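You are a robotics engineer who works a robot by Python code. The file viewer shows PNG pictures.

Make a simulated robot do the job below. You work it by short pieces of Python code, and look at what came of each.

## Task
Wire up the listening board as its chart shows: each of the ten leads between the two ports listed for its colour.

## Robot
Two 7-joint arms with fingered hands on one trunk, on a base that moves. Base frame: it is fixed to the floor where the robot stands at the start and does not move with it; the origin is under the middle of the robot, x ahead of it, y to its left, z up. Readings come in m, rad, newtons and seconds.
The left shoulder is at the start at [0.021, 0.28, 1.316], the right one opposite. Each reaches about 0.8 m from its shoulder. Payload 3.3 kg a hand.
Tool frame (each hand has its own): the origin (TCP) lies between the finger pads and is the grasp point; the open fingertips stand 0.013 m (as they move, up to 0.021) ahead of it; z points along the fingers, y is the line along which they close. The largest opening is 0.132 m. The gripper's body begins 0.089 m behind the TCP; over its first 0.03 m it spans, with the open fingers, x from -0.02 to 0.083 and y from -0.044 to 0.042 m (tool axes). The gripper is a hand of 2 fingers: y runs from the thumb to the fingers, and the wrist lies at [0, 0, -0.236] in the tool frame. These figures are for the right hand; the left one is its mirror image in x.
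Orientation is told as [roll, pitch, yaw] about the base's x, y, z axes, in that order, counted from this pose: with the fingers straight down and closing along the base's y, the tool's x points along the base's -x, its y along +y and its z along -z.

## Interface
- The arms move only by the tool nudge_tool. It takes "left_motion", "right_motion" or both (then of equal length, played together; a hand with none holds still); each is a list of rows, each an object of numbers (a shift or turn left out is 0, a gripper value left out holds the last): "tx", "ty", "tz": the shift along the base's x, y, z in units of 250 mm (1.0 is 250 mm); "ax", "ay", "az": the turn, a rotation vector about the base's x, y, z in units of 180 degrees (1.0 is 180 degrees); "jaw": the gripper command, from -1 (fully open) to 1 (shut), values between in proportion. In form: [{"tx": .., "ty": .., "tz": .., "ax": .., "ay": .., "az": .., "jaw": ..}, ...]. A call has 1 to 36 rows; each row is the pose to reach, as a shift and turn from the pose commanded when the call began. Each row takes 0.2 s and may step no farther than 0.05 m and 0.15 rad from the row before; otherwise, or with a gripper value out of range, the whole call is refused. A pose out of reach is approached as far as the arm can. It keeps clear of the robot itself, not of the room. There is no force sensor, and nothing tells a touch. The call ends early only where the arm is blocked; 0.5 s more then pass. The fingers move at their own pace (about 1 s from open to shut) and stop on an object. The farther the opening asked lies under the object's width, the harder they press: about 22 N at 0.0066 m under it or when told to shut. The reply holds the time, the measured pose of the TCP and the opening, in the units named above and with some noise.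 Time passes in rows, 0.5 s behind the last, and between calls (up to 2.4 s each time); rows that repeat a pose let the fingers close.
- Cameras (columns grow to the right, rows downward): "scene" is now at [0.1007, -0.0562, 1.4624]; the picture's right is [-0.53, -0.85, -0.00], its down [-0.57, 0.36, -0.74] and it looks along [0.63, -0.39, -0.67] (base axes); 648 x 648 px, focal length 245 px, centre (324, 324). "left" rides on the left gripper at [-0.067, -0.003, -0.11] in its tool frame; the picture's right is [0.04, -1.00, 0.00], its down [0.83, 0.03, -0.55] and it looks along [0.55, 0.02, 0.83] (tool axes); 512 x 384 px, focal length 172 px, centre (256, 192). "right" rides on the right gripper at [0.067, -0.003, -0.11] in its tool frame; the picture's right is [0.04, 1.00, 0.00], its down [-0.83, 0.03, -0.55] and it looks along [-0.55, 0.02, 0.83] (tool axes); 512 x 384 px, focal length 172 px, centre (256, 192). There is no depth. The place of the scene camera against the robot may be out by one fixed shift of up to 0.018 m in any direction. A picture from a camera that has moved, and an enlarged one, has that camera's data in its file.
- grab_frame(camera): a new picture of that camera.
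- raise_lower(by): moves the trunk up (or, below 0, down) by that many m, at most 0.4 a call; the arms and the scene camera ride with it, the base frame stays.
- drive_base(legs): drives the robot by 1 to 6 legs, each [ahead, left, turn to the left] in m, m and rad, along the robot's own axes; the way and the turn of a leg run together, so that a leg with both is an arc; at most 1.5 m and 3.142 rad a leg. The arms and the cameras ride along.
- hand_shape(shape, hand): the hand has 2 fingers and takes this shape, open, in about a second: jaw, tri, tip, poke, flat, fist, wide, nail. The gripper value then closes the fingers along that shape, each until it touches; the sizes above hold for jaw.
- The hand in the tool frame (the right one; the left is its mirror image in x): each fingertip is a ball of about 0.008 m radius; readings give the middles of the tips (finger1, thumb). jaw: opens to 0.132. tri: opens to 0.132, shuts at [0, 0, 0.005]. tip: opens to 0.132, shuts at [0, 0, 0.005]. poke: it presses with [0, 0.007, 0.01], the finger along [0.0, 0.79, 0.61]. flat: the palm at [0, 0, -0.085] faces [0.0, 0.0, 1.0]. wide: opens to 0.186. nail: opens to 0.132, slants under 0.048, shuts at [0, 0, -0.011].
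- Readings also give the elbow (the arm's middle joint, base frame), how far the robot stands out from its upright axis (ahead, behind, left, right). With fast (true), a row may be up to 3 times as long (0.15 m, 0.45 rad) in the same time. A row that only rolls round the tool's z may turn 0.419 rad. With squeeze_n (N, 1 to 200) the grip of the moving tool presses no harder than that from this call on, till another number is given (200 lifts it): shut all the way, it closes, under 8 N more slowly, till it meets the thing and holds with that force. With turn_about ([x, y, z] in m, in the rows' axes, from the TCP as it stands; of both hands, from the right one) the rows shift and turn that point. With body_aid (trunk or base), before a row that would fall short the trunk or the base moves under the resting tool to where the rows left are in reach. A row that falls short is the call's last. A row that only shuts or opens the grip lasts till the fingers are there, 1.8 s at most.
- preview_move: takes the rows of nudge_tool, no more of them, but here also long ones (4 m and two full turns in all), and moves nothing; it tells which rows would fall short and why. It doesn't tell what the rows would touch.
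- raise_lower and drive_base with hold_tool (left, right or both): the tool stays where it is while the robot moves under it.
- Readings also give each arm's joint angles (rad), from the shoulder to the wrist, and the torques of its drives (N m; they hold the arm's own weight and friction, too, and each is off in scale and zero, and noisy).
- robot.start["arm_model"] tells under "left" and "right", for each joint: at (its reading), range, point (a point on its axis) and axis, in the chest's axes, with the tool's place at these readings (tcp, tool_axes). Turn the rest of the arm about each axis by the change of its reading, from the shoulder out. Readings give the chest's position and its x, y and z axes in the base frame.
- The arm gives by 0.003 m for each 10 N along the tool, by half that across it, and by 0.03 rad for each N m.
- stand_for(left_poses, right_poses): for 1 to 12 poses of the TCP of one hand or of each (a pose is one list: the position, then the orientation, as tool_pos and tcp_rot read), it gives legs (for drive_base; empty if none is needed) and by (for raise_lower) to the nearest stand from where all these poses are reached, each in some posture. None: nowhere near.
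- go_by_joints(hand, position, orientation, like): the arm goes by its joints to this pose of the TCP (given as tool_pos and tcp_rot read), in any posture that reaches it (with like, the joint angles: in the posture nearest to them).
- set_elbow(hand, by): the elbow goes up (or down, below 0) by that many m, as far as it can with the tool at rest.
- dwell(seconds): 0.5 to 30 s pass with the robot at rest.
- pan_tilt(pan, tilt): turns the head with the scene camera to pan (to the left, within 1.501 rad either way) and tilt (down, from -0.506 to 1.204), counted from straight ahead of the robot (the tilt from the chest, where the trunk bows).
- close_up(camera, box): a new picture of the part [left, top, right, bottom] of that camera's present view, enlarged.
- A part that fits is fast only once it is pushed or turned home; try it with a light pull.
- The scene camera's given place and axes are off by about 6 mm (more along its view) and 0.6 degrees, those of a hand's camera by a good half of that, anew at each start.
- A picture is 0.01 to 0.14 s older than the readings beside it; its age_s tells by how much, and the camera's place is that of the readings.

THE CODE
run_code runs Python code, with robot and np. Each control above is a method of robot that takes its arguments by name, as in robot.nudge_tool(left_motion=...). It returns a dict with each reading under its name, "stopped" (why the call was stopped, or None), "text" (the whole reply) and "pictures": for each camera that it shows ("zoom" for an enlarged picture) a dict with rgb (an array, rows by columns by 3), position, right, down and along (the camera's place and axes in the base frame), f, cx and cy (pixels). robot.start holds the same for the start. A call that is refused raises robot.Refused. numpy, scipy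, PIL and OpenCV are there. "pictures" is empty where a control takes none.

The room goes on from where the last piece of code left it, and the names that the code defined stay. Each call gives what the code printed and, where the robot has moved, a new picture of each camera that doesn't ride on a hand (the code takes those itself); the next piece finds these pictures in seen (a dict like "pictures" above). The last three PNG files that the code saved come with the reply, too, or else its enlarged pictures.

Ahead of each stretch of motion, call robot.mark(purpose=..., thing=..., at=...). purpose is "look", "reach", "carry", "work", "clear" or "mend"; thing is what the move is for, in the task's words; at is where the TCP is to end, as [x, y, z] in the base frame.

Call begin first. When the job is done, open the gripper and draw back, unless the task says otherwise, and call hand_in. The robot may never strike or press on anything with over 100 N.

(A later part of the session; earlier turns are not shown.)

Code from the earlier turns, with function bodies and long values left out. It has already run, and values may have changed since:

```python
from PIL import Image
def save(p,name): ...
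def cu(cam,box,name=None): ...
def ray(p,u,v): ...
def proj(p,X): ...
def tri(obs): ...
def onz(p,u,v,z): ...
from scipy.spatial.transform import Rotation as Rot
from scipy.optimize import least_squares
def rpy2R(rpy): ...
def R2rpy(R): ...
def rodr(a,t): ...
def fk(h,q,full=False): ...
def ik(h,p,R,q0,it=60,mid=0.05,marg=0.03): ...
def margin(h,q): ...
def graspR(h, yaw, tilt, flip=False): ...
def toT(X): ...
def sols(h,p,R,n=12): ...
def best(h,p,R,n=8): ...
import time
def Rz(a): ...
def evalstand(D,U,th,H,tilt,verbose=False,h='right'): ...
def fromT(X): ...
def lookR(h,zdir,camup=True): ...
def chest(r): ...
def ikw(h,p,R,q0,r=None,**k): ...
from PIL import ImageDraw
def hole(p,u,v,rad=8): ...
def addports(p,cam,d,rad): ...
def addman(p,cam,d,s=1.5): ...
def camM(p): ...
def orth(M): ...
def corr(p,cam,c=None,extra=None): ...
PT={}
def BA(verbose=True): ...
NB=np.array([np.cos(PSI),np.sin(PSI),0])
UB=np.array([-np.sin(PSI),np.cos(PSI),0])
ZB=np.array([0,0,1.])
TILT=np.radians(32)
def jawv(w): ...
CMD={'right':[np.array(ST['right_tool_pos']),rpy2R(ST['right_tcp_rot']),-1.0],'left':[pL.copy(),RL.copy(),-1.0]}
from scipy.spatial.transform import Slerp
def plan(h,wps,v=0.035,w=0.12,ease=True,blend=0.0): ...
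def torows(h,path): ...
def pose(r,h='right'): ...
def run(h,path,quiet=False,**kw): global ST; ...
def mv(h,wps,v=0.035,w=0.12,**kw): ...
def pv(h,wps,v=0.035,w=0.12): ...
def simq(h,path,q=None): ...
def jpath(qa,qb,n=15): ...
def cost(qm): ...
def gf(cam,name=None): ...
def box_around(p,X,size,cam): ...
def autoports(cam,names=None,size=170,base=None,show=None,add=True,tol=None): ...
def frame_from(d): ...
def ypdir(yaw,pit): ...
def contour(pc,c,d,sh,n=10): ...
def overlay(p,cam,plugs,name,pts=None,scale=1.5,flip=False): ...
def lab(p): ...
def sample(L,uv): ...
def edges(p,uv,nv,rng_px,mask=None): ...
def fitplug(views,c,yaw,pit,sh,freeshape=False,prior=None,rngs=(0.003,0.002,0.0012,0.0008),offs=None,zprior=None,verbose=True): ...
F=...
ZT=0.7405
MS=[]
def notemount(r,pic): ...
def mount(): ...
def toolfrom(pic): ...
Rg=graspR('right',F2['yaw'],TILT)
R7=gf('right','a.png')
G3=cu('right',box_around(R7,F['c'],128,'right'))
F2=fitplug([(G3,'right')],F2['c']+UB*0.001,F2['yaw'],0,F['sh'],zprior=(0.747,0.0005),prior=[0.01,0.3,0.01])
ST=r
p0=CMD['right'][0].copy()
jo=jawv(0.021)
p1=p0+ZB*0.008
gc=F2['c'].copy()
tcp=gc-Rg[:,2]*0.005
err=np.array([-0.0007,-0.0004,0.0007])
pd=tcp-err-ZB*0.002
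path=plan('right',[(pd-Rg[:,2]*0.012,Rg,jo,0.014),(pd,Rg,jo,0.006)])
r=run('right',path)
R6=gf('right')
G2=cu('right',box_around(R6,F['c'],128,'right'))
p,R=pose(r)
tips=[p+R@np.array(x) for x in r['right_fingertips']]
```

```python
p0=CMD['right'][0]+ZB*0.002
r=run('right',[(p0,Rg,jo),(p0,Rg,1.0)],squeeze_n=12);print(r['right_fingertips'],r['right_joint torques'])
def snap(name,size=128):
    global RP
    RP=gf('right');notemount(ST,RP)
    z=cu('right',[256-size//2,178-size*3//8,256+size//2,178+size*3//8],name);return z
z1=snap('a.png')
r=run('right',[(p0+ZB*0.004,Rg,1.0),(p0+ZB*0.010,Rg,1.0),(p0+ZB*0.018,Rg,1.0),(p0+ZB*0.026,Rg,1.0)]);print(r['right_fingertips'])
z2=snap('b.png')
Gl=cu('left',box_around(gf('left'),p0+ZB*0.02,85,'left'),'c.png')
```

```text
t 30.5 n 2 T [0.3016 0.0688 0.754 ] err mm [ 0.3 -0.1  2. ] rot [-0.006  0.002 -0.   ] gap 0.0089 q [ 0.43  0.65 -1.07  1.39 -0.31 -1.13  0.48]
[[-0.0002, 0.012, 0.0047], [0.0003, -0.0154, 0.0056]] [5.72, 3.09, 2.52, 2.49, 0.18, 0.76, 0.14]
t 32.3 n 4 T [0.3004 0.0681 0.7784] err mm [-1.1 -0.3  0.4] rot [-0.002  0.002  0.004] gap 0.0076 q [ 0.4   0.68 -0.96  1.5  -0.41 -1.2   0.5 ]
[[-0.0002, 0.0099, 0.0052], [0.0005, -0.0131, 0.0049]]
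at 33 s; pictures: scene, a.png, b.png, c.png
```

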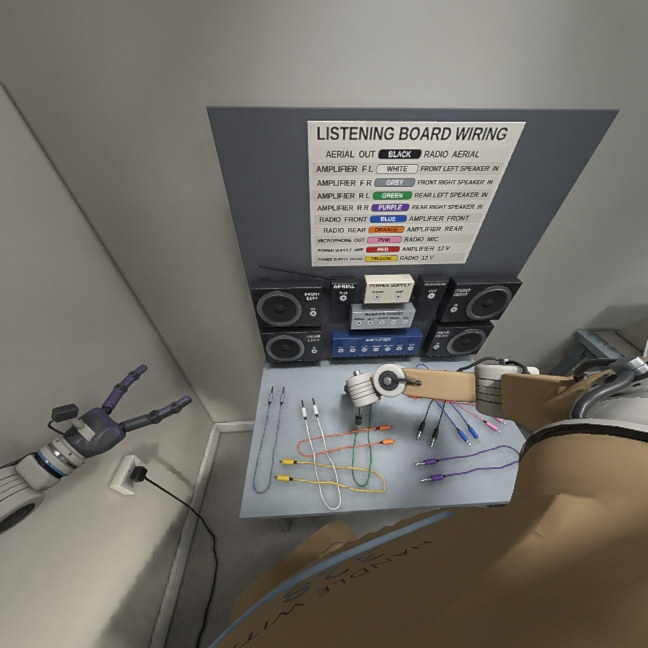

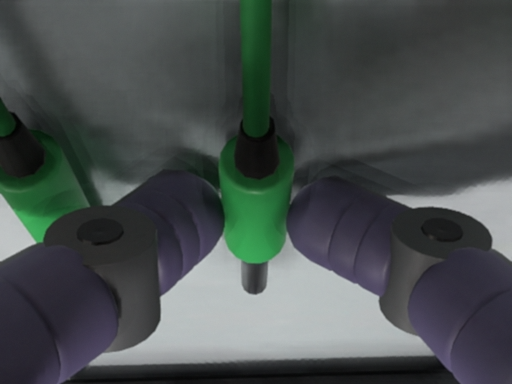

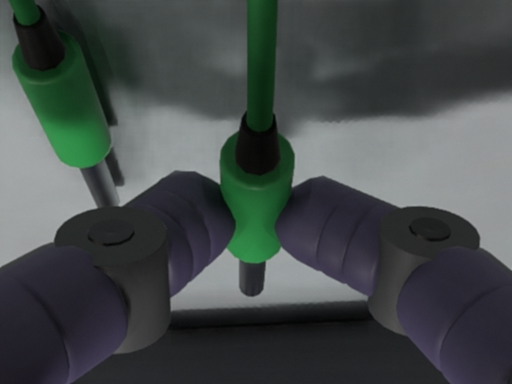

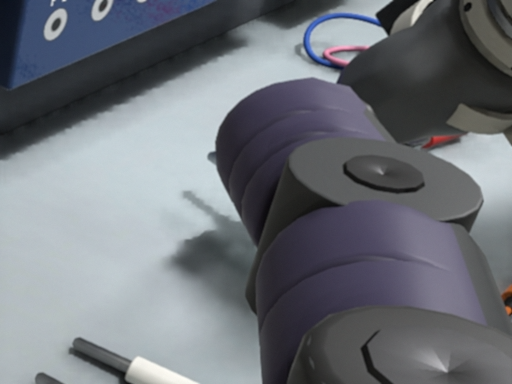

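```python
SH={'jack':[0.0063,0.0303,0.003,0.0284]}
def fingermask(pic,cam,p,R,gap=0.0115,rad=0.0098):
    pc=corr(pic,cam);C=[]
    for sg in(1,-1):
        for s in np.linspace(0,1,8):
            X=p+R@np.array([0,sg*(gap+0.012*s),0.005-0.024*s]);C.append((proj(pc,X),rad*pc['f']/((X-pc['position'])@pc['along'])))
    def m(uv,nv):
        out=np.zeros(len(uv),bool)
        for c,rr in C:out|=np.linalg.norm(uv-c,axis=1)<rr
        return out
    return m
def toyp(d): return np.arctan2(d[1],d[0]),np.arcsin(np.clip(d[2],-1,1))
p,R=toolfrom(RP)
c0=p+R@np.array([0.003,0,0.008]);d0=R@np.array([-np.cos(TILT),0,np.sin(TILT)])
FH=fitplug([(z2,'right',fingermask(z2,'right',p,R))],c0,*toyp(d0),SH['jack'],prior=[0.003,0.1,0.1])
overlay(z2,'right',[(FH['c'],FH['d'],FH['sh'])],'a.png')
HC=R.T@(FH['c']-p);HD=R.T@FH['d'];print(HC,HD,np.degrees(np.arctan2(HD[2],-HD[0])))
def Ralign(hd):
    """hand orientation with the held plug along NB and the closing axis level"""
    y=np.array([0,1.,0]);y=y-hd*(y@hd);y/=np.linalg.norm(y)
    Mh=np.stack([hd,y,np.cross(hd,y)],1);Mw=np.stack([NB,UB,ZB],1);return Mw@Mh.T
def insert_pose(port,hc,hd,sh,gap):
    """gap: distance from the pin's tip to the port's face"""
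    R=Ralign(hd);c=PT[port]-NB*(gap+sh[3]+sh[1]/2);return c-R@hc,R
pi,Ri=insert_pose('RL',HC,HD,SH['jack'],0.015);print(toT(pi),R2rpy(Ri))
print(pv('right',[(CMD['right'][0]*0.6+pi*0.4+ZB*0.025-NB*0.005,Rot.from_matrix([CMD['right'][1],Ri]).mean().as_matrix()),(pi,Ri)]))
```

```text
fit c [ 0.6215 -0.3862  0.769 ] T [0.3029 0.0683 0.769 ] yaw -0.653 pit 0.024 sd [0.5 0.4 0.4] [0.001 0.006] shape [ 6.3 30.3  3.  28.4] offs [ 0. -0.] inl 36 / 36
[ 0.0031 -0.      0.0077] [-0.8615  0.005   0.5077] 30.512470577936295
[0.3601 0.2105 0.8532] [-0.     -0.5325 -0.4047]
every row is in reach
right fingertips at the last pose, as now bent (base frame): [[0.735, -0.269, 0.849], [0.726, -0.29, 0.849]]
at 33 s; pictures: scene, a.png
```

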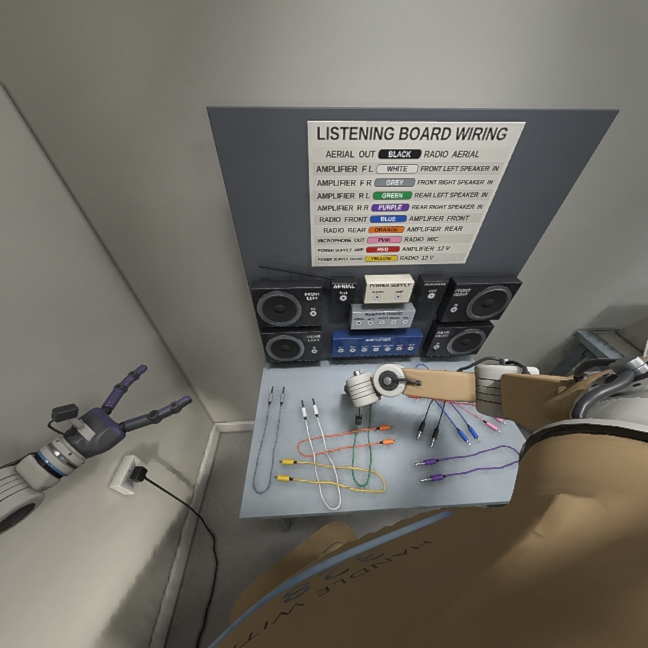

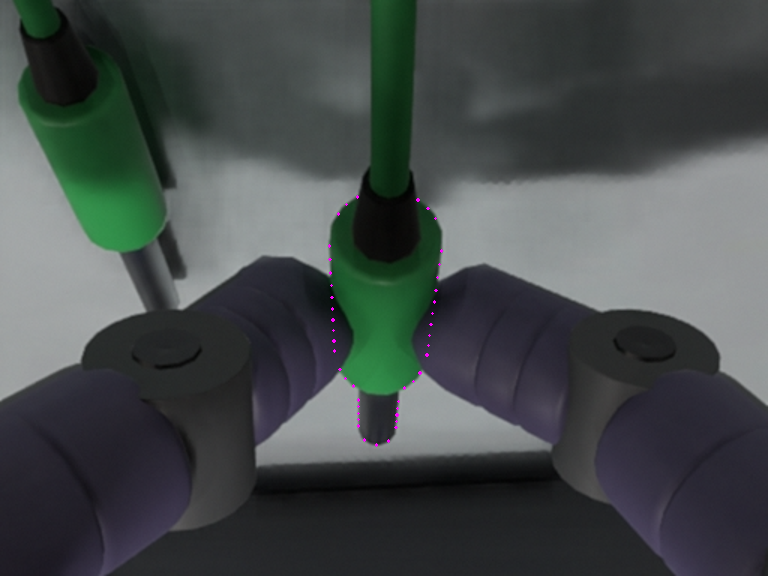

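```python
def bez(h,ctrl,R1,jaw=None,v=0.03,w=0.12,n=14,rwin=(0,1)):
    """smooth curve from the commanded pose through control points (Bezier) -> waypoints"""
    P=np.array([CMD[h][0]]+[np.array(c,float) for c in ctrl]);from math import comb
    N=len(P)-1;sl=Slerp([0,1],Rot.from_matrix([CMD[h][1],R1]));out=[]
    for s in np.linspace(0,1,n+1)[1:]:
        p=sum(comb(N,i)*s**i*(1-s)**(N-i)*P[i] for i in range(N+1));out.append((p,sl(np.clip((s-rwin[0])/(rwin[1]-rwin[0]),0,1)).as_matrix(),jaw))
    return out
robot.mark(purpose='carry',thing='green lead to REAR LEFT speaker IN',at=(pi+NB*0.043).tolist())
p0=CMD['right'][0]
r=mv('right',bez('right',[p0+ZB*0.06,pi-NB*0.04,pi],Ri),v=0.028)
def look_port(port,hc,hd,sh,side=True,size=128,pr=(0.002,0.08,0.08)):
    global RP,ZR,ZL
    RP=gf('right');notemount(ST,RP);p,R=toolfrom(RP)
    ZR=cu('right',[256-size//2,184-size*3//8,256+size//2,184+size*3//8])
    c0=p+R@hc;d0=R@hd
    Fh=fitplug([(ZR,'right',fingermask(ZR,'right',p,R))],c0,*toyp(d0),sh,prior=list(pr))
    tip=Fh['c']+Fh['d']*(sh[1]/2+sh[3])
    zc=corr(ZR,'right');u,v=proj(zc,PT[port]);rad=zc['f']*0.0075/((PT[port]-zc['position'])@zc['along'])
    hh=hole(ZR,u,v,rad);out=dict(F=Fh,tip=tip,hc=R.T@(Fh['c']-p),hd=R.T@Fh['d'],p=p,R=R,port=None)
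    B3=np.stack([NB,UB,ZB])
    if hh is not None:
        o,d=ray(zc,*hh);X=o+d*((PT[port]-o)@NB)/(d@NB);out['port']=X;out['hh']=hh
        print('port seen - map (n,u,z) mm',np.round(B3@(X-PT[port])*1000,1))
    print('hc',out['hc'],'hd',out['hd'],'dir(n,u,z)',B3@Fh['d'],'tip - port mm',np.round(B3@(tip-(out['port'] if hh is not None else PT[port]))*1000,1))
    overlay(ZR,'right',[(Fh['c'],Fh['d'],sh)],'a.png',pts=[PT[port]])
    if side:
        Lp=gf('left');ZL=cu('left',box_around(Lp,PT[port]-NB*0.03,64,'left'));overlay(ZL,'left',[(Fh['c'],Fh['d'],sh)],'b.png',pts=[PT[port]])
    return out
LP=look_port('RL',HC,HD,SH['jack'])
```

```text
t 35.3 n 8 T [0.3619 0.2101 0.854 ] err mm [ 1.5 -1.1  0.8] rot [ 0.001 -0.003 -0.004] gap 0.0 q [ 0.67  0.39 -0.78  1.26 -0.69 -1.22  0.26]
fit c [ 0.7288 -0.2797  0.844 ] T [0.3613 0.2078 0.844 ] yaw -0.382 pit 0.015 sd [1.7 0.8 1.7] [0.005 0.043] shape [ 6.3 30.3  3.  28.4] offs [0. 0.] inl 16 / 17
port seen - map (n,u,z) mm [ 0.  -0.6 -1.1]
hc [ 0.0046 -0.0014  0.0075] hd [-0.8693  0.0292  0.4934] dir(n,u,z) [0.9997 0.0174 0.0154] tip - port mm [-15.1  -1.3   0.8]
at 35 s; pictures: scene, a.png, b.png
```

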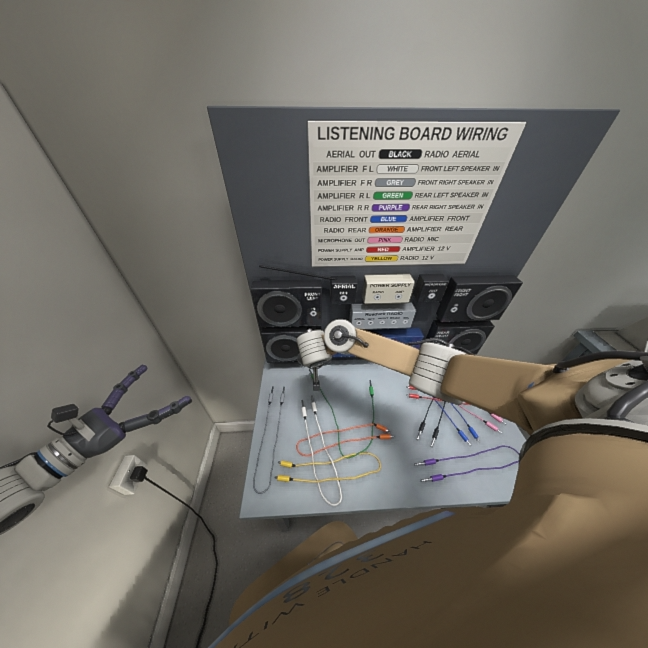

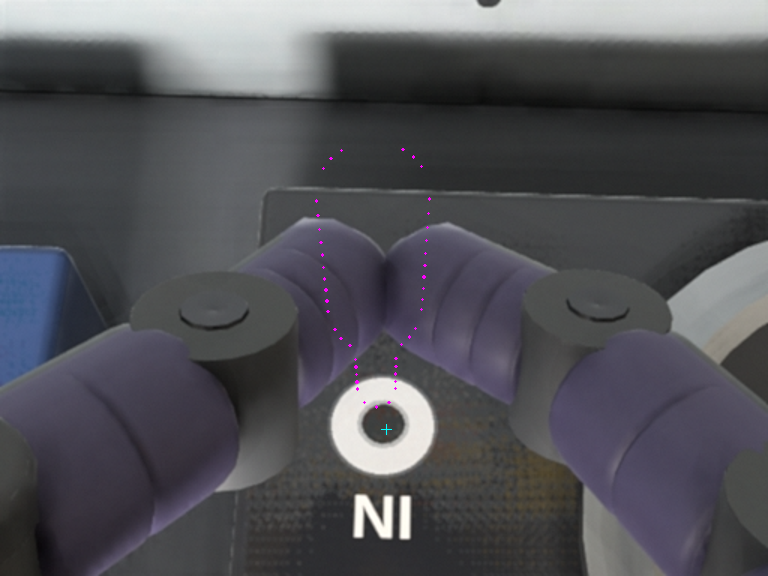

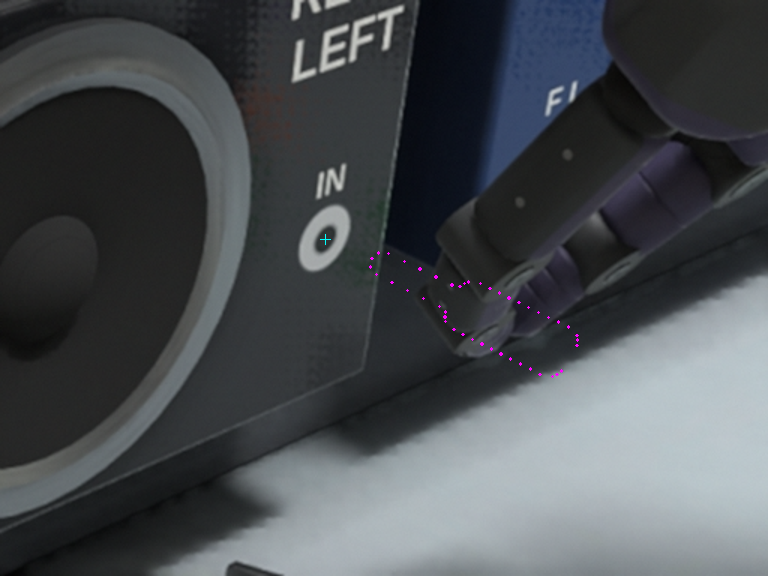

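```python
RP=gf('right','a.png')
Lp=gf('left');ZL=cu('left',[265,150,395,248],'b.png')
Sx=cu('scene',[270,350,420,510],'c.png')
```

```text
at 35 s; pictures: a.png, b.png, c.png
```

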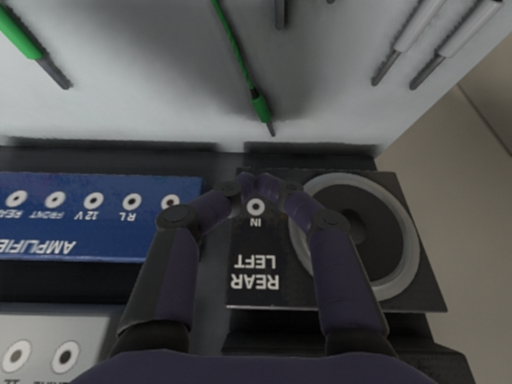

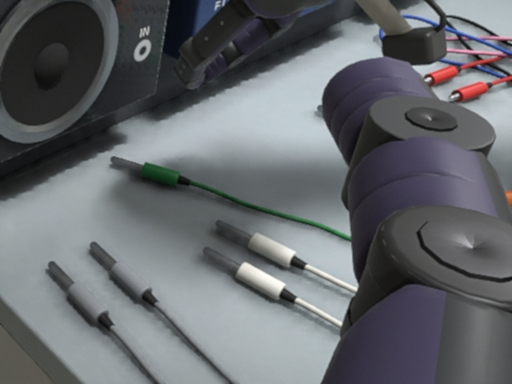

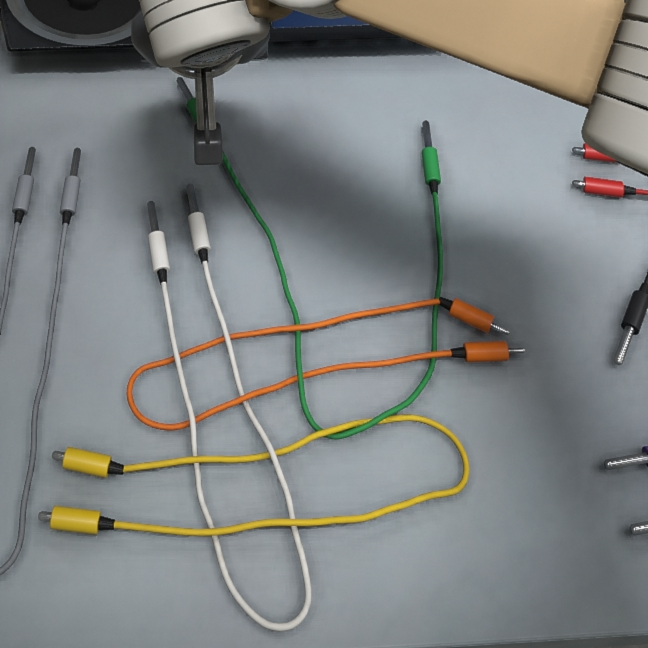

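```python
def locate(base,cam,c0,yaw0,sh,size=110,name='a.png',extra=(),zsd=0.0006,pitsd=0.02,mask=None,rngs=(0.004,0.0025,0.0012,0.0008),pit0=0.):
    z=cu(cam,box_around(corr(base,cam),c0,size,cam))
    v=(z,cam) if mask is None else (z,cam,mask(z))
    Fq=fitplug([v]+list(extra),c0,yaw0,pit0,sh,zprior=(c0[2],zsd),prior=[0.01,0.3,pitsd],rngs=rngs)
    if name:overlay(z,cam,[(Fq['c'],Fq['d'],sh)],name)
    return Fq
ZT=0.741
def guess(pic,cam,cuv,tuv,r=0.0063):
    pc=corr(pic,cam);c=onz(pc,*cuv,ZT+r);t=onz(pc,*tuv,ZT+r);return c,toyp((t-c)/np.linalg.norm(t-c))[0]
c0,y0=guess(RP,'right',(262,108),(274,135))
FG=locate(RP,'right',c0,y0,SH['jack'],extra=[(ZL,'left')])
robot.mark(purpose='mend',thing='green lead, first plug: pick it up again',at=FG['c'].tolist())
r=robot.hand_shape(shape='nail',hand='right');ST=r;CMD['right'][2]=-1.0
TILT=np.radians(28);BALLN=-0.0115
Rg=graspR('right',FG['yaw'],TILT);gc=FG['c'].copy();gc[2]=ZT+0.0095;tcp=gc-Rg[:,2]*BALLN
jo=jawv(0.023);p1=tcp-Rg[:,2]*0.032
print(pv('right',[(p1,Rg,jo),(tcp,Rg,jo)]))
r=run('right',[(CMD['right'][0],CMD['right'][1],jo)]+plan('right',[(p1,Rg,jo)],v=0.02)[0:0]+[(p,R,jo) for p,R,j in plan('right',[(p1,Rg,jo)],v=0.02)],squeeze_n=12);print(r['right_fingertips'])
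RP=gf('right');notemount(r,RP)
FG=locate(RP,'right',FG['c'],FG['yaw'],SH['jack'],size=128,name='b.png')
```

```text
fit c [ 0.7471 -0.2813  0.7477] T [0.3788 0.2133 0.7477] yaw 0.026 pit 0.010 sd [0.3 0.1 0.4] [0.003 0.005] shape [ 6.3 30.3  3.  28.4] offs [ 0.  -0.   1.9 -0.3] inl 100 / 102
every row is in reach
right fingertips at the last pose, as now bent (base frame): [[0.754, -0.211, 0.734], [0.757, -0.352, 0.735]]
t 40.0 n 7 T [0.3718 0.2105 0.7698] err mm [2.1 0.4 1.2] rot [-0.003 -0.    -0.   ] gap 0.0224 q [ 0.74  0.41 -1.06  0.89 -0.48 -0.62 -0.16]
[[0.0001, 0.019, -0.011], [0.0002, -0.0204, -0.0121]]
fit c [ 0.7472 -0.2818  0.7471] T [0.3791 0.2129 0.7471] yaw 0.026 pit 0.009 sd [0.5 0.  0.3] [0.002 0.005] shape [ 6.3 30.3  3.  28.4] offs [-0.  0.] inl 56 / 56
at 40 s; pictures: scene, a.png, b.png
```

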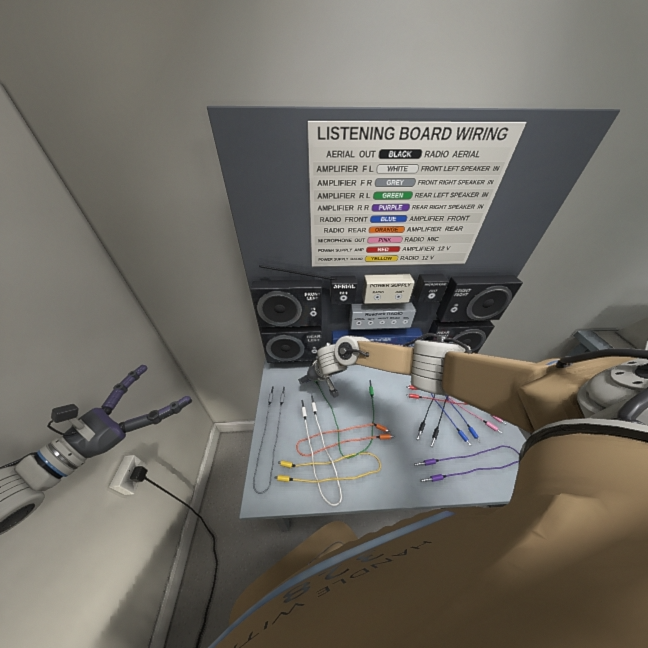

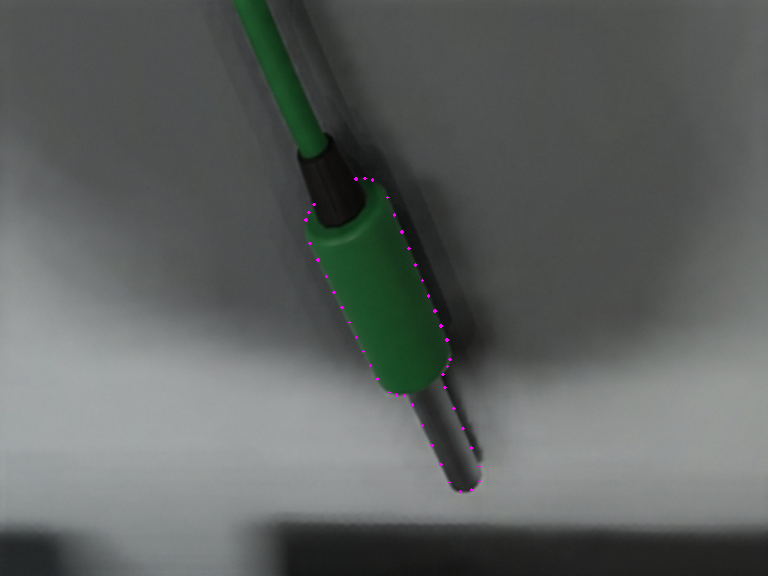

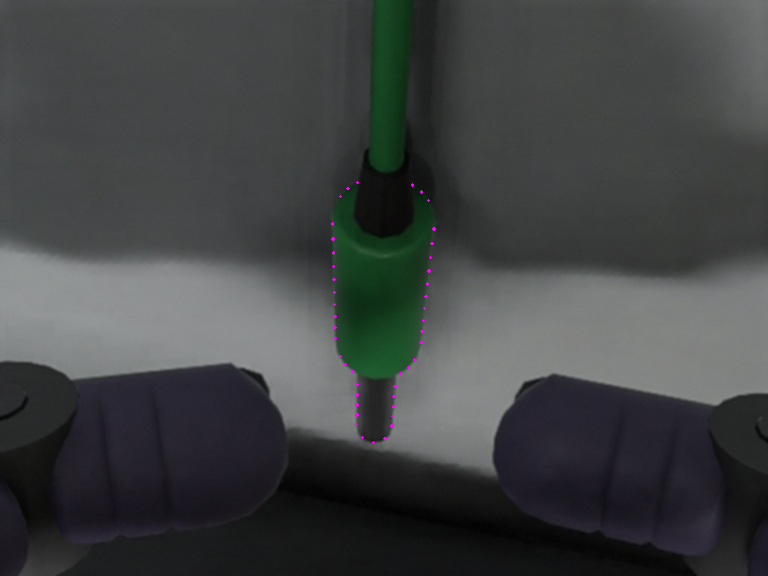

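```python
def curerr(): return (toolfrom(RP)[0]+pose(ST)[0])/2-CMD['right'][0]
err=curerr();print(err)
Rg=graspR('right',FG['yaw'],TILT);gc=FG['c'].copy();gc[2]=ZT+0.0095;tcp=gc-Rg[:,2]*BALLN
pd=tcp-err*0.7-ZB*0.001
r=mv('right',[(pd-Rg[:,2]*0.008,Rg,jo,0.012),(pd,Rg,jo,0.005)]);print(r['right_fingertips'],r['right_joint torques'])
z1=snap('a.png');p,R=toolfrom(RP);print(p-CMD['right'][0],'ball',p+R@[0,0,BALLN]-FG['c'])
Gl=cu('left',box_around(gf('left'),FG['c'],64,'left'),'b.png')
```

```text
[0.0021 0.0003 0.0007]
t 41.3 n 5 T [0.3832 0.2142 0.7398] err mm [ 0.3 -0.2  1. ] rot [-0.003  0.002 -0.002] gap 0.0228 q [ 0.79  0.24 -1.09  0.48 -0.39 -0.42 -0.28]
[[0.0001, 0.019, -0.011], [0.0002, -0.0204, -0.0121]] [11.7, 1.75, 1.99, 1.62, 0.71, -0.02, 0.05]
[ 0.002  -0.0009  0.0003] ball [ 0.0005 -0.001   0.0022]
at 41 s; pictures: scene, a.png, b.png
```

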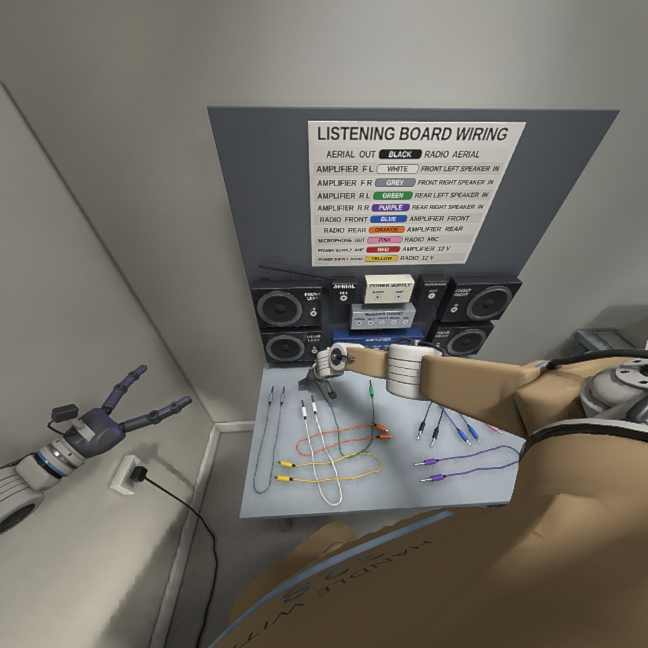

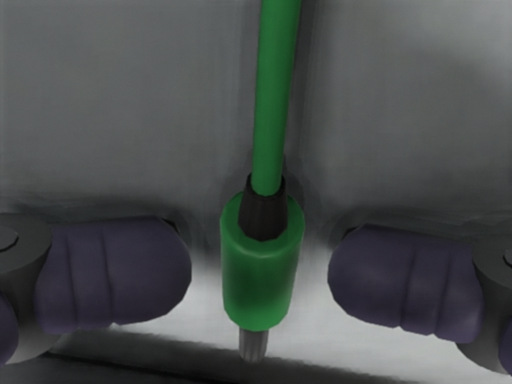

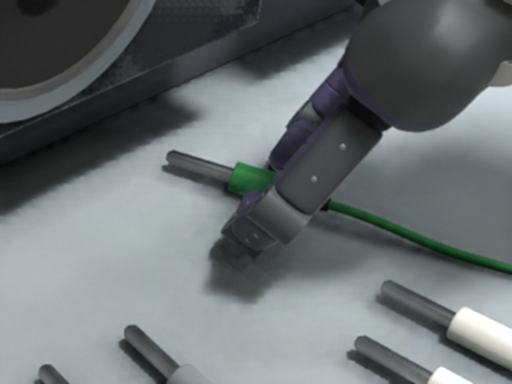

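```python
p0=CMD['right'][0]-ZB*0.0015
r=run('right',[(p0,Rg,jo),(p0,Rg,1.0)],squeeze_n=6);print(r['right_fingertips'],r['right_joint torques'])
z1=snap('a.png');p,R=toolfrom(RP);print(p-CMD['right'][0],'ball',p+R@[0,0,BALLN]-FG['c'])
up=ZB-NB*0.4
r=run('right',[(p0+up*0.004,Rg,1.0),(p0+up*0.012,Rg,1.0),(p0+up*0.02,Rg,1.0),(p0+up*0.028,Rg,1.0)]);print(r['right_fingertips'])
z2=snap('b.png')
Gl=cu('left',box_around(gf('left'),FG['c']+up*0.025,64,'left'),'c.png')
```

```text
t 42.1 n 2 T [0.3841 0.2156 0.7392] err mm [1.7 0.7 1.9] rot [-0.003 -0.001  0.002] gap 0.0134 q [ 0.79  0.23 -1.09  0.47 -0.38 -0.41 -0.29]
[[0.0008, 0.0133, -0.0107], [0.0, -0.014, -0.0115]] [9.21, 1.04, 1.11, 1.35, -0.05, -0.17, 0.09]
[ 0.0032 -0.0009  0.0011] ball [ 0.0017 -0.0011  0.0015]
t 43.3 n 4 T [0.3723 0.2131 0.7651] err mm [ 0.2 -1.5 -0.2] rot [-0.006 -0.    -0.004] gap 0.0093 q [ 0.74  0.39 -1.07  0.85 -0.47 -0.61 -0.17]
[[0.0002, 0.0112, -0.0116], [0.0, -0.014, -0.0115]]
at 43 s; pictures: scene, a.png, b.png, c.png
```

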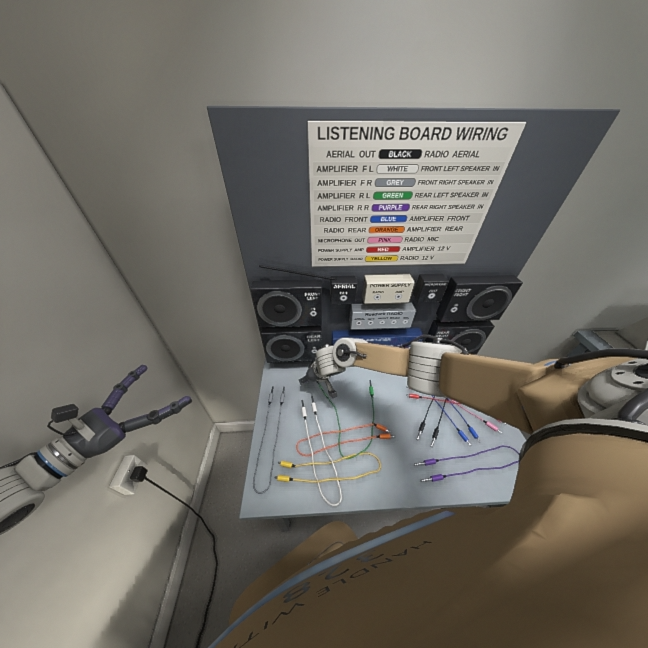

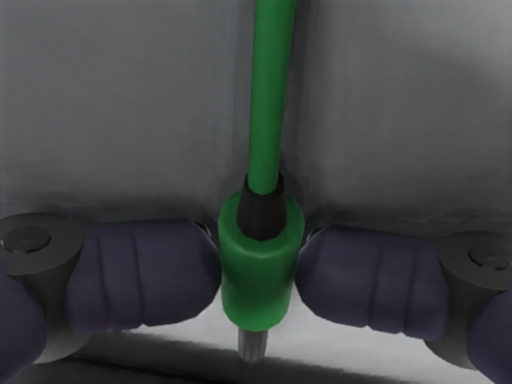

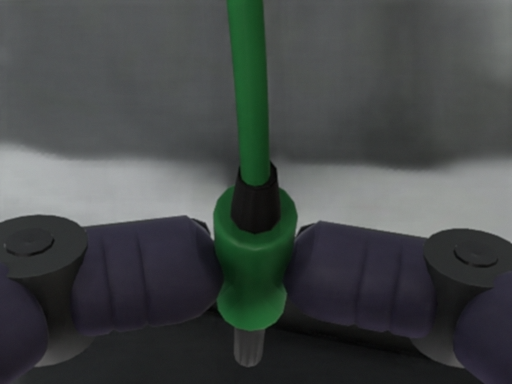

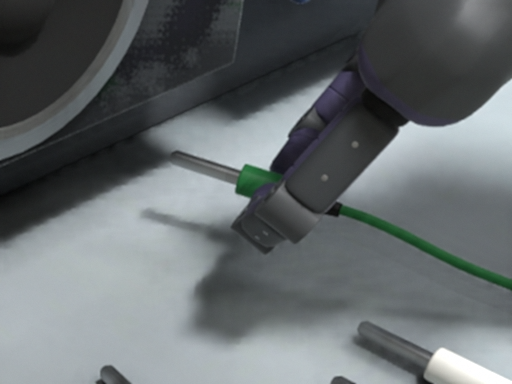

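```python
def fingermask(pic,cam,p,R,gap=0.0125,rad=0.0095):
    pc=corr(pic,cam);C=[]
    for sg in(1,-1):
        pts_=[np.array([0,sg*(gap+0.026*s),-0.0115-0.004*s]) for s in np.linspace(0,1,7)]
        rads=[rad]*7
        if cam!='right':
            pts_+=[np.array([0,sg*(0.04+0.015*s),-0.016-0.07*s]) for s in np.linspace(0,1,10)];rads=[0.012]*17
            near=np.sign((pc['position']-p)@R[:,1])
            if sg!=near:continue
        for X,rd in zip(pts_,rads):
            X=p+R@X;C.append((proj(pc,X),rd*pc['f']/((X-pc['position'])@pc['along'])))
    def m(uv,nv):
        out=np.zeros(len(uv),bool)
        for c,rr in C:out|=np.linalg.norm(uv-c,axis=1)<rr
        return out
    return m
def inhand(sh,hc,hd,useleft=True,pr=(0.003,0.1,0.15),size=128,rngs=(0.003,0.002,0.0012,0.0008)):
    global RP,ZR,ZL
    RP=gf('right');notemount(ST,RP);p,R=toolfrom(RP)
    ZR=cu('right',[256-size//2,196-size*3//8,256+size//2,196+size*3//8])
    c0=p+R@hc;d0=R@hd;views=[(ZR,'right',fingermask(ZR,'right',p,R))]
    Fh=fitplug(views,c0,*toyp(d0),sh,prior=list(pr),verbose=False,rngs=rngs)
    print('hand cam only: hc',R.T@(Fh['c']-p),'pitch %.3f'%Fh['pit'],'sd',np.round(Fh['sd'][3:5],3))
    if useleft:
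        Lp=gf('left');ZL=cu('left',box_around(corr(Lp,'left'),c0+d0*0.01,64,'left'))
        if useleft!='show':
            views.append((ZL,'left',fingermask(ZL,'left',p,R)))
            Fh=fitplug(views,Fh['c'],Fh['yaw'],Fh['pit'],sh,prior=list(pr),offs=[1e-5,0.0015],rngs=(0.0025,0.0012,0.0008))
        overlay(ZL,'left',[(Fh['c'],Fh['d'],sh)],'b.png')
    overlay(ZR,'right',[(Fh['c'],Fh['d'],sh)],'a.png')
    hc,hd=R.T@(Fh['c']-p),R.T@Fh['d'];print('hc',hc,'hd',hd,'tilt',round(np.degrees(np.arctan2(hd[2],-hd[0])),1))
    return hc,hd,Fh
HC,HD,FH=inhand(SH['jack'],np.array([0.001,0,-0.0095]),np.array([-np.cos(TILT-0.08),0,np.sin(TILT-0.08)]))
```

```text
hand cam only: hc [ 0.0015 -0.0006 -0.0098] pitch 0.038 sd [0.001 0.006]
fit c [ 0.7344 -0.2792  0.7734] T [0.3663 0.2104 0.7734] yaw 0.025 pit 0.039 sd [0.5 0.  0.3] [0.001 0.005] shape [ 6.3 30.3  3.  28.4] offs [ 0.  -0.   1.4 -1.4] inl 54 / 54
hc [ 0.0014 -0.0006 -0.0097] hd [-0.9007  0.0007  0.4344] tilt 25.7
at 43 s; pictures: b.png, a.png
```

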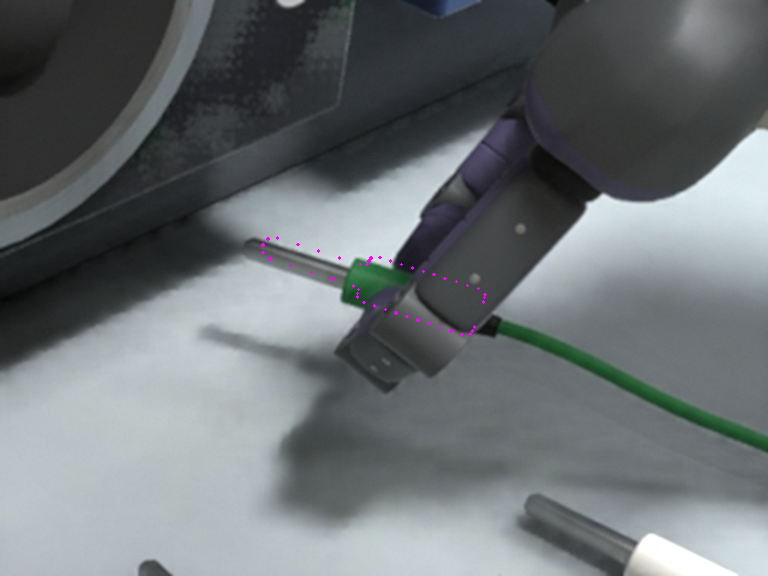

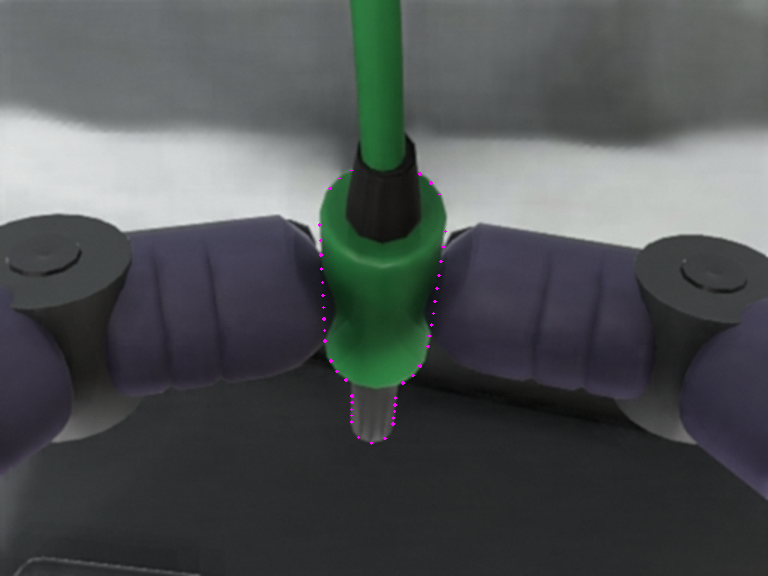

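```python
B3=np.stack([NB,UB,ZB])
def portcheck(port,Fh,sh):
    zc=corr(ZR,'right');u,v=proj(zc,PT[port]);rad=zc['f']*0.0075/((PT[port]-zc['position'])@zc['along'])
    hh=hole(ZR,u,v,rad);tip=Fh['c']+Fh['d']*(sh[1]/2+sh[3]);X=None
    if hh is not None:
        o,d=ray(zc,*hh);X=o+d*((PT[port]-o)@NB)/(d@NB);print('port seen - map (n,u,z) mm',np.round(B3@(X-PT[port])*1000,1))
    print('dir(n,u,z)',B3@Fh['d'],'tip - port mm',np.round(B3@(tip-(X if X is not None else PT[port]))*1000,1))
    return X,tip,hh
pi,Ri=insert_pose('RL',HC,HD,SH['jack'],0.015)
robot.mark(purpose='carry',thing='green lead to REAR LEFT speaker IN',at=(pi+NB*0.043).tolist())
p0=CMD['right'][0]
r=mv('right',bez('right',[p0+ZB*0.02-NB*0.015,pi-NB*0.012,pi],Ri),v=0.022,w=0.1,squeeze_n=10)
HC,HD,FH=inhand(SH['jack'],HC,HD);X,tip,hh=portcheck('RL',FH,SH['jack'])
```

```text
t 44.7 n 6 T [0.3664 0.2106 0.8388] err mm [-0.6 -0.2  1.9] rot [-0.     0.007  0.001] gap 0.007 q [ 0.75  0.35 -0.78  1.07 -0.8  -1.11  0.29]
hand cam only: hc [ 0.0023 -0.0005 -0.0099] pitch 0.066 sd [0.001 0.006]
fit c [ 0.7291 -0.2773  0.8445] T [0.3607 0.2101 0.8445] yaw -0.381 pit 0.065 sd [0.5 0.2 0.3] [0.002 0.006] shape [ 6.3 30.3  3.  28.4] offs [ 0.  -0.   1.  -0.8] inl 47 / 53
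hc [ 0.0024 -0.0005 -0.01  ] hd [-0.9295  0.0162  0.3685] tilt 21.6
dir(n,u,z) [0.9977 0.0184 0.0653] tip - port mm [-15.8   0.4   2.4]
at 46 s; pictures: scene, b.png, a.png
```

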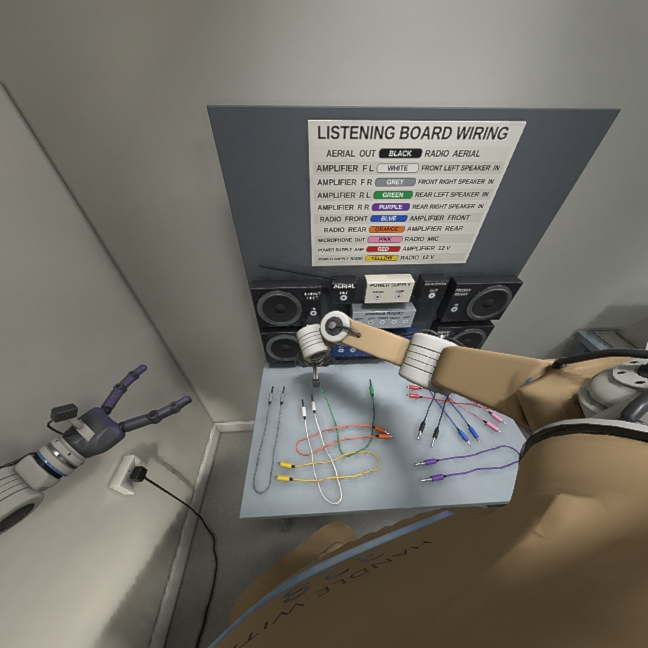

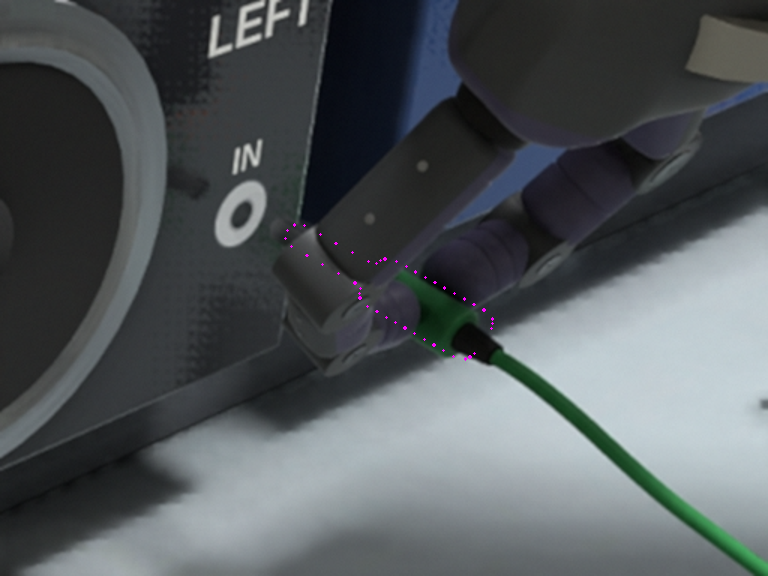

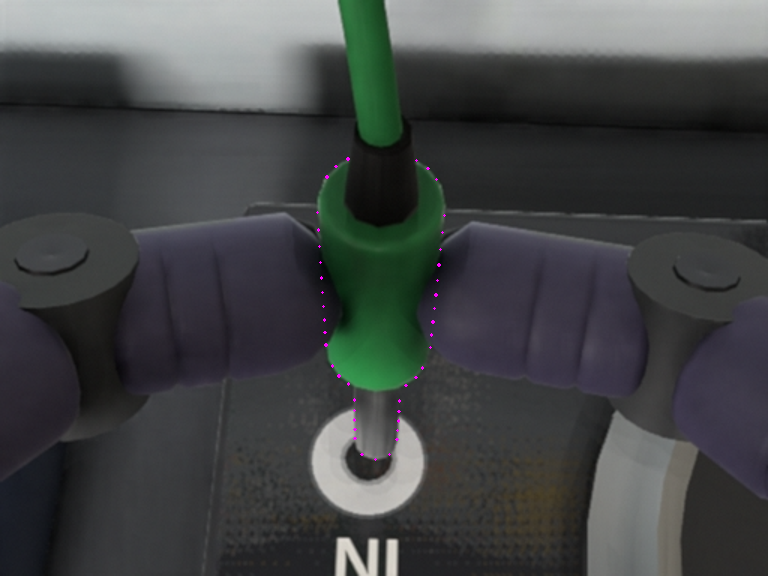

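```python
def ringfit(z,cam,X0,rr=0.0095,freer=False,mask=None,rngs=(0.003,0.0015,0.0008)):
    zc=corr(z,cam);a=np.linspace(0,2*np.pi,48,endpoint=False);E0=np.outer(np.cos(a),UB)+np.outer(np.sin(a),ZB)
    sc=zc['f']/((X0-zc['position'])@zc['along']);x=np.array([0,0,rr])
    def mod(x):
        P=X0+UB*x[0]+ZB*x[1]+E0*x[2];uv=proj(zc,P);t=np.roll(uv,-1,0)-np.roll(uv,1,0);nv=np.stack([t[:,1],-t[:,0]],1);nv/=np.linalg.norm(nv,axis=1)[:,None];return uv,nv
    for rg in rngs:
        uv,nv=mod(x);E,ok=edges(z,uv,nv,max(2,rg*sc),mask)
        s=least_squares(lambda y:np.r_[((mod(y)[0]-E)*nv).sum(1)[ok]/0.7,(y[2]-rr)/(0.002 if freer else 0.0002),y[:2]/0.004],x,loss='cauchy',f_scale=1.5,x_scale=0.001);x=s.x
    return X0+UB*x[0]+ZB*x[1],x[2],int((np.abs(s.fun[:-3])<1.5).sum())
def plugmask(z,cam,Fh,sh):
    zc=corr(z,cam);C=[]
    for s in np.linspace(-sh[1]/2,sh[1]/2,8):C.append((Fh['c']+Fh['d']*s,sh[0]+0.0005))
    for s in np.linspace(sh[1]/2,sh[1]/2+sh[3]-sh[2],10):C.append((Fh['c']+Fh['d']*s,sh[2]+0.0005))
    def m(uv,nv):
        out=np.zeros(len(uv),bool)
        for X,rd in C:out|=np.linalg.norm(uv-proj(zc,X),axis=1)<rd*zc['f']/((X-zc['position'])@zc['along'])
        return out
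    return m
def portcheck(port,Fh,sh,freer=False):
    X,rr,nin=ringfit(ZR,'right',PT[port],RING,freer,plugmask(ZR,'right',Fh,sh));tip=Fh['c']+Fh['d']*(sh[1]/2+sh[3])
    print('ring r %.4f inl %d'%(rr,nin),'seen - map (n,u,z) mm',np.round(B3@(X-PT[port])*1000,1),'| dir',np.round(B3@Fh['d'],3),'tip - port mm',np.round(B3@(tip-X)*1000,1))
    a=np.linspace(0,2*np.pi,12,endpoint=False)
    overlay(ZR,'right',[(Fh['c'],Fh['d'],sh)],'a.png',pts=[X+rr*(UB*np.cos(t)+ZB*np.sin(t)) for t in a])
    return X,tip
RING=0.0095
HC,HD,FH=inhand(SH['jack'],HC,HD,useleft=False);X,tip=portcheck('RL',FH,SH['jack'],True)
```

```text
hand cam only: hc [ 0.0023 -0.001  -0.0053] pitch 0.408 sd [0.002 0.008]
hc [ 0.0023 -0.001  -0.0053] hd [-0.9993  0.0102  0.0354] tilt 2.0
ring r 0.0090 inl 33 seen - map (n,u,z) mm [-0.  -0.6 -1.3] | dir [0.918 0.015 0.397] tip - port mm [-17.5   0.6  13.9]
at 46 s; pictures: a.png
```

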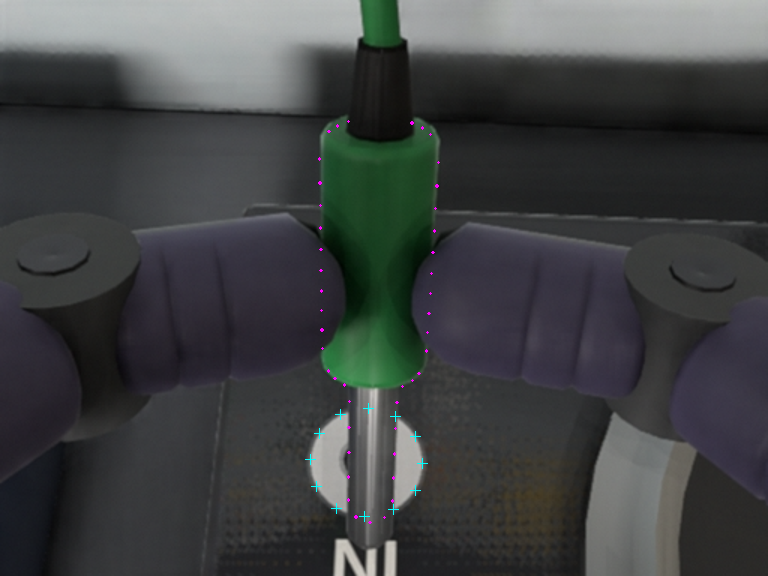

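```python
def cr(a,b): return np.array([a[1]*b[2]-a[2]*b[1],a[2]*b[0]-a[0]*b[2],a[0]*b[1]-a[1]*b[0]])
ANG=np.radians([-65,-50,-35,-18,18,35,50,65]);TA=np.radians([-60,-30,0,30,60])
def contour2(pc,c,d,sh,topo=None,normals=True):
    rb,lb,rp,lp=sh[:4];o=pc['position'];w=o-c;wd=w@d;wp=w-d*wd;dist=np.sqrt(wp@wp);e1=wp/dist;e2=cr(d,e1)
    if topo is None:
        hid=0 if wd>lb/2 else (rb-rp*0.3)*(lb/2-wd)/max(dist-rb,1e-3)*0.9
        hid2=0 if wd>lb/2 else (rb-rp)*(lb/2-wd)/max(dist-rb,1e-3)
        topo=dict(vf=wd>lb/2,vr=wd<-lb/2,pin=np.linspace(lb/2+hid+0.001,lb/2+lp-rp,5) if hid+0.001<lp-rp else None,tip=hid2<lp-0.001,pinw=np.arcsin(min(1,rp*1.3/rb)))
    P=[];N=[]
    def side(r,s):
        ca=r/dist;sa=np.sqrt(1-ca*ca)
        for sg in(1,-1):P.append(c+np.outer(s,d)+(e1*ca+e2*sa*sg)*r);N.append(np.tile(e2*sg,(len(s),1)))
    side(rb,np.linspace(-lb/2+0.0015,lb/2-0.0015,12))
    k=abs(wd)/np.sqrt(w@w)
    for sg,vis in((1,topo['vf']),(-1,topo['vr'])):
        a=ANG[np.abs(ANG)>0.5] if (sg==-1 or vis) else ANG
        P.append(c+d*sg*(lb/2-0.0003)+(np.outer(np.cos(a),-e1 if vis else e1)+np.outer(np.sin(a),e2))*(rb-0.0003));N.append(np.outer(np.cos(a),d*sg)+np.outer(np.sin(a),e2)*k)
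    if topo['pin'] is not None:side(rp,topo['pin'])
    if topo['tip']:
        cc=c+d*(lb/2+lp-rp);v=o-cc;v/=np.sqrt(v@v);f1=d-v*(d@v);f1/=np.sqrt(f1@f1);f2=cr(v,f1);nn=np.outer(np.cos(TA),f1)+np.outer(np.sin(TA),f2);P.append(cc+nn*rp);N.append(nn)
    P=np.vstack(P);uv=proj(pc,P)
    if not normals:return uv
    nv=proj(pc,P+np.vstack(N)*1e-4)-uv;nv/=np.linalg.norm(nv,axis=1)[:,None];return uv,nv,topo
def gn(f,x,h,nd,it=3,fs=1.5):
    for _ in range(it):
        r0=f(x);J=np.stack([(f(x+np.eye(len(x))[i]*h[i])-r0)/h[i] for i in range(len(x))],1)
        w=np.ones(len(r0));w[:nd]=1/(1+(r0[:nd]/fs)**2);Hh=J.T@(J*w[:,None]);x=x-np.linalg.solve(Hh,J.T@(w*r0))
    r0=f(x);return x,r0,Hh
def fastfit(z,cam,c,d,sh,mask=None,Lp=None,angsd=(0.1,0.15),rngs=(0.003,0.0018,0.001,0.0007)):
    """Lp: 3x3 whitening matrix for the prior on the middle"""
    pc=corr(z,cam);x=np.r_[c,toyp(d)];x0=x.copy();Lp=np.eye(3)/0.003 if Lp is None else Lp;sc=pc['f']/((c-pc['position'])@pc['along'])
    for rg in rngs:
        uv,nv,topo=contour2(pc,x[:3],ypdir(x[3],x[4]),sh);E,ok=edges(z,uv,nv,max(2,rg*sc),mask)
        f=lambda y:np.r_[((contour2(pc,y[:3],ypdir(y[3],y[4]),sh,topo,False)-E)*nv).sum(1)[ok]/0.7,Lp@(y[:3]-x0[:3]),(y[3:]-x0[3:])/angsd]
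        x,r0,Hh=gn(f,x,[1e-5]*3+[1e-4]*2,ok.sum(),fs=max(1.5,rg*sc*0.4))
    nd=ok.sum();sd=np.sqrt(np.diag(np.linalg.inv(Hh)))
    return dict(c=x[:3],yaw=x[3],pit=x[4],d=ypdir(x[3],x[4]),sh=sh,sd=sd,inl=int((np.abs(r0[:nd])<1.5).sum()),n=int(nd),tot=int(len(uv)-(mask(uv,nv).sum() if mask else 0)))
RA=np.linspace(0,2*np.pi,48,endpoint=False);RE=np.outer(np.cos(RA),UB)+np.outer(np.sin(RA),ZB);RING=0.009
def ringfit(z,cam,X0,mask=None,rngs=(0.003,0.0015,0.0008)):
    zc=corr(z,cam);sc=zc['f']/((X0-zc['position'])@zc['along']);x=np.array([0,0,RING])
    mod=lambda x:proj(zc,X0+UB*x[0]+ZB*x[1]+RE*x[2])
    for rg in rngs:
        uv=mod(x);t=np.roll(uv,-1,0)-np.roll(uv,1,0);nv=np.stack([t[:,1],-t[:,0]],1);nv/=np.linalg.norm(nv,axis=1)[:,None]
        E,ok=edges(z,uv,nv,max(2,rg*sc),mask)
        x,r0,Hh=gn(lambda y:np.r_[((mod(y)-E)*nv).sum(1)[ok]/0.7,(y[2]-RING)/0.0001,y[:2]/0.003],x,[1e-5]*3,ok.sum(),fs=max(1.5,rg*sc*0.4))
    return X0+UB*x[0]+ZB*x[1],x[2],int((np.abs(r0[:-3])<1.5).sum())
def overlay(p,cam,plugs,name,pts=None,scale=1.25):
    pc=corr(p,cam);im=Image.fromarray(np.asarray(p['rgb']).astype(np.uint8));im=im.resize((int(im.width*scale),int(im.height*scale)),Image.BICUBIC);dr=ImageDraw.Draw(im)
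    for c,d,sh in plugs:
        for u,v in contour2(pc,c,d,sh)[0]*scale:dr.ellipse([u-1,v-1,u+1,v+1],fill=(255,0,255))
    for X in (pts if pts is not None else []):
        u,v=proj(pc,X)*scale;dr.line([u-4,v,u+4,v],fill=(0,255,255));dr.line([u,v-4,u,v+4],fill=(0,255,255))
    if name:im.save(name)
    return im
HBOX=[192,148,320,244]
t=time.time();Z=cu('right',HBOX);t1=time.time();p,R=toolfrom(Z)
Fh=fastfit(Z,'right',p+R@HC,R@np.array([-1,0,-0.05]),SH['jack'],fingermask(Z,'right',p,R),rngs=(0.005,0.003,0.0018,0.001));t2=time.time()
X,rr,nin=ringfit(Z,'right',PT['RL'],plugmask(Z,'right',Fh,SH['jack']));print(t1-t,t2-t1,time.time()-t2)
print(R.T@(Fh['c']-p),R.T@Fh['d'],Fh['inl'],Fh['n'],Fh['tot'],B3@(X-PT['RL']),rr,nin)
overlay(Z,'right',[(Fh['c'],Fh['d'],SH['jack'])],'a.png')
ZL=cu('left',box_around(gf('left'),Fh['c'],64,'left'));overlay(ZL,'left',[(Fh['c'],Fh['d'],SH['jack'])],'b.png');
cu('scene',[270,295,378,403],'c.png');
```

```text
0.6091609001159668 0.11440110206604004 0.025371313095092773
[ 0.0017 -0.0009 -0.0028] [-0.9836  0.0073 -0.18  ] 22 37 40 [ 0.     -0.0006 -0.0013] 0.008973934695318752 33
at 46 s; pictures: a.png, b.png, c.png
```

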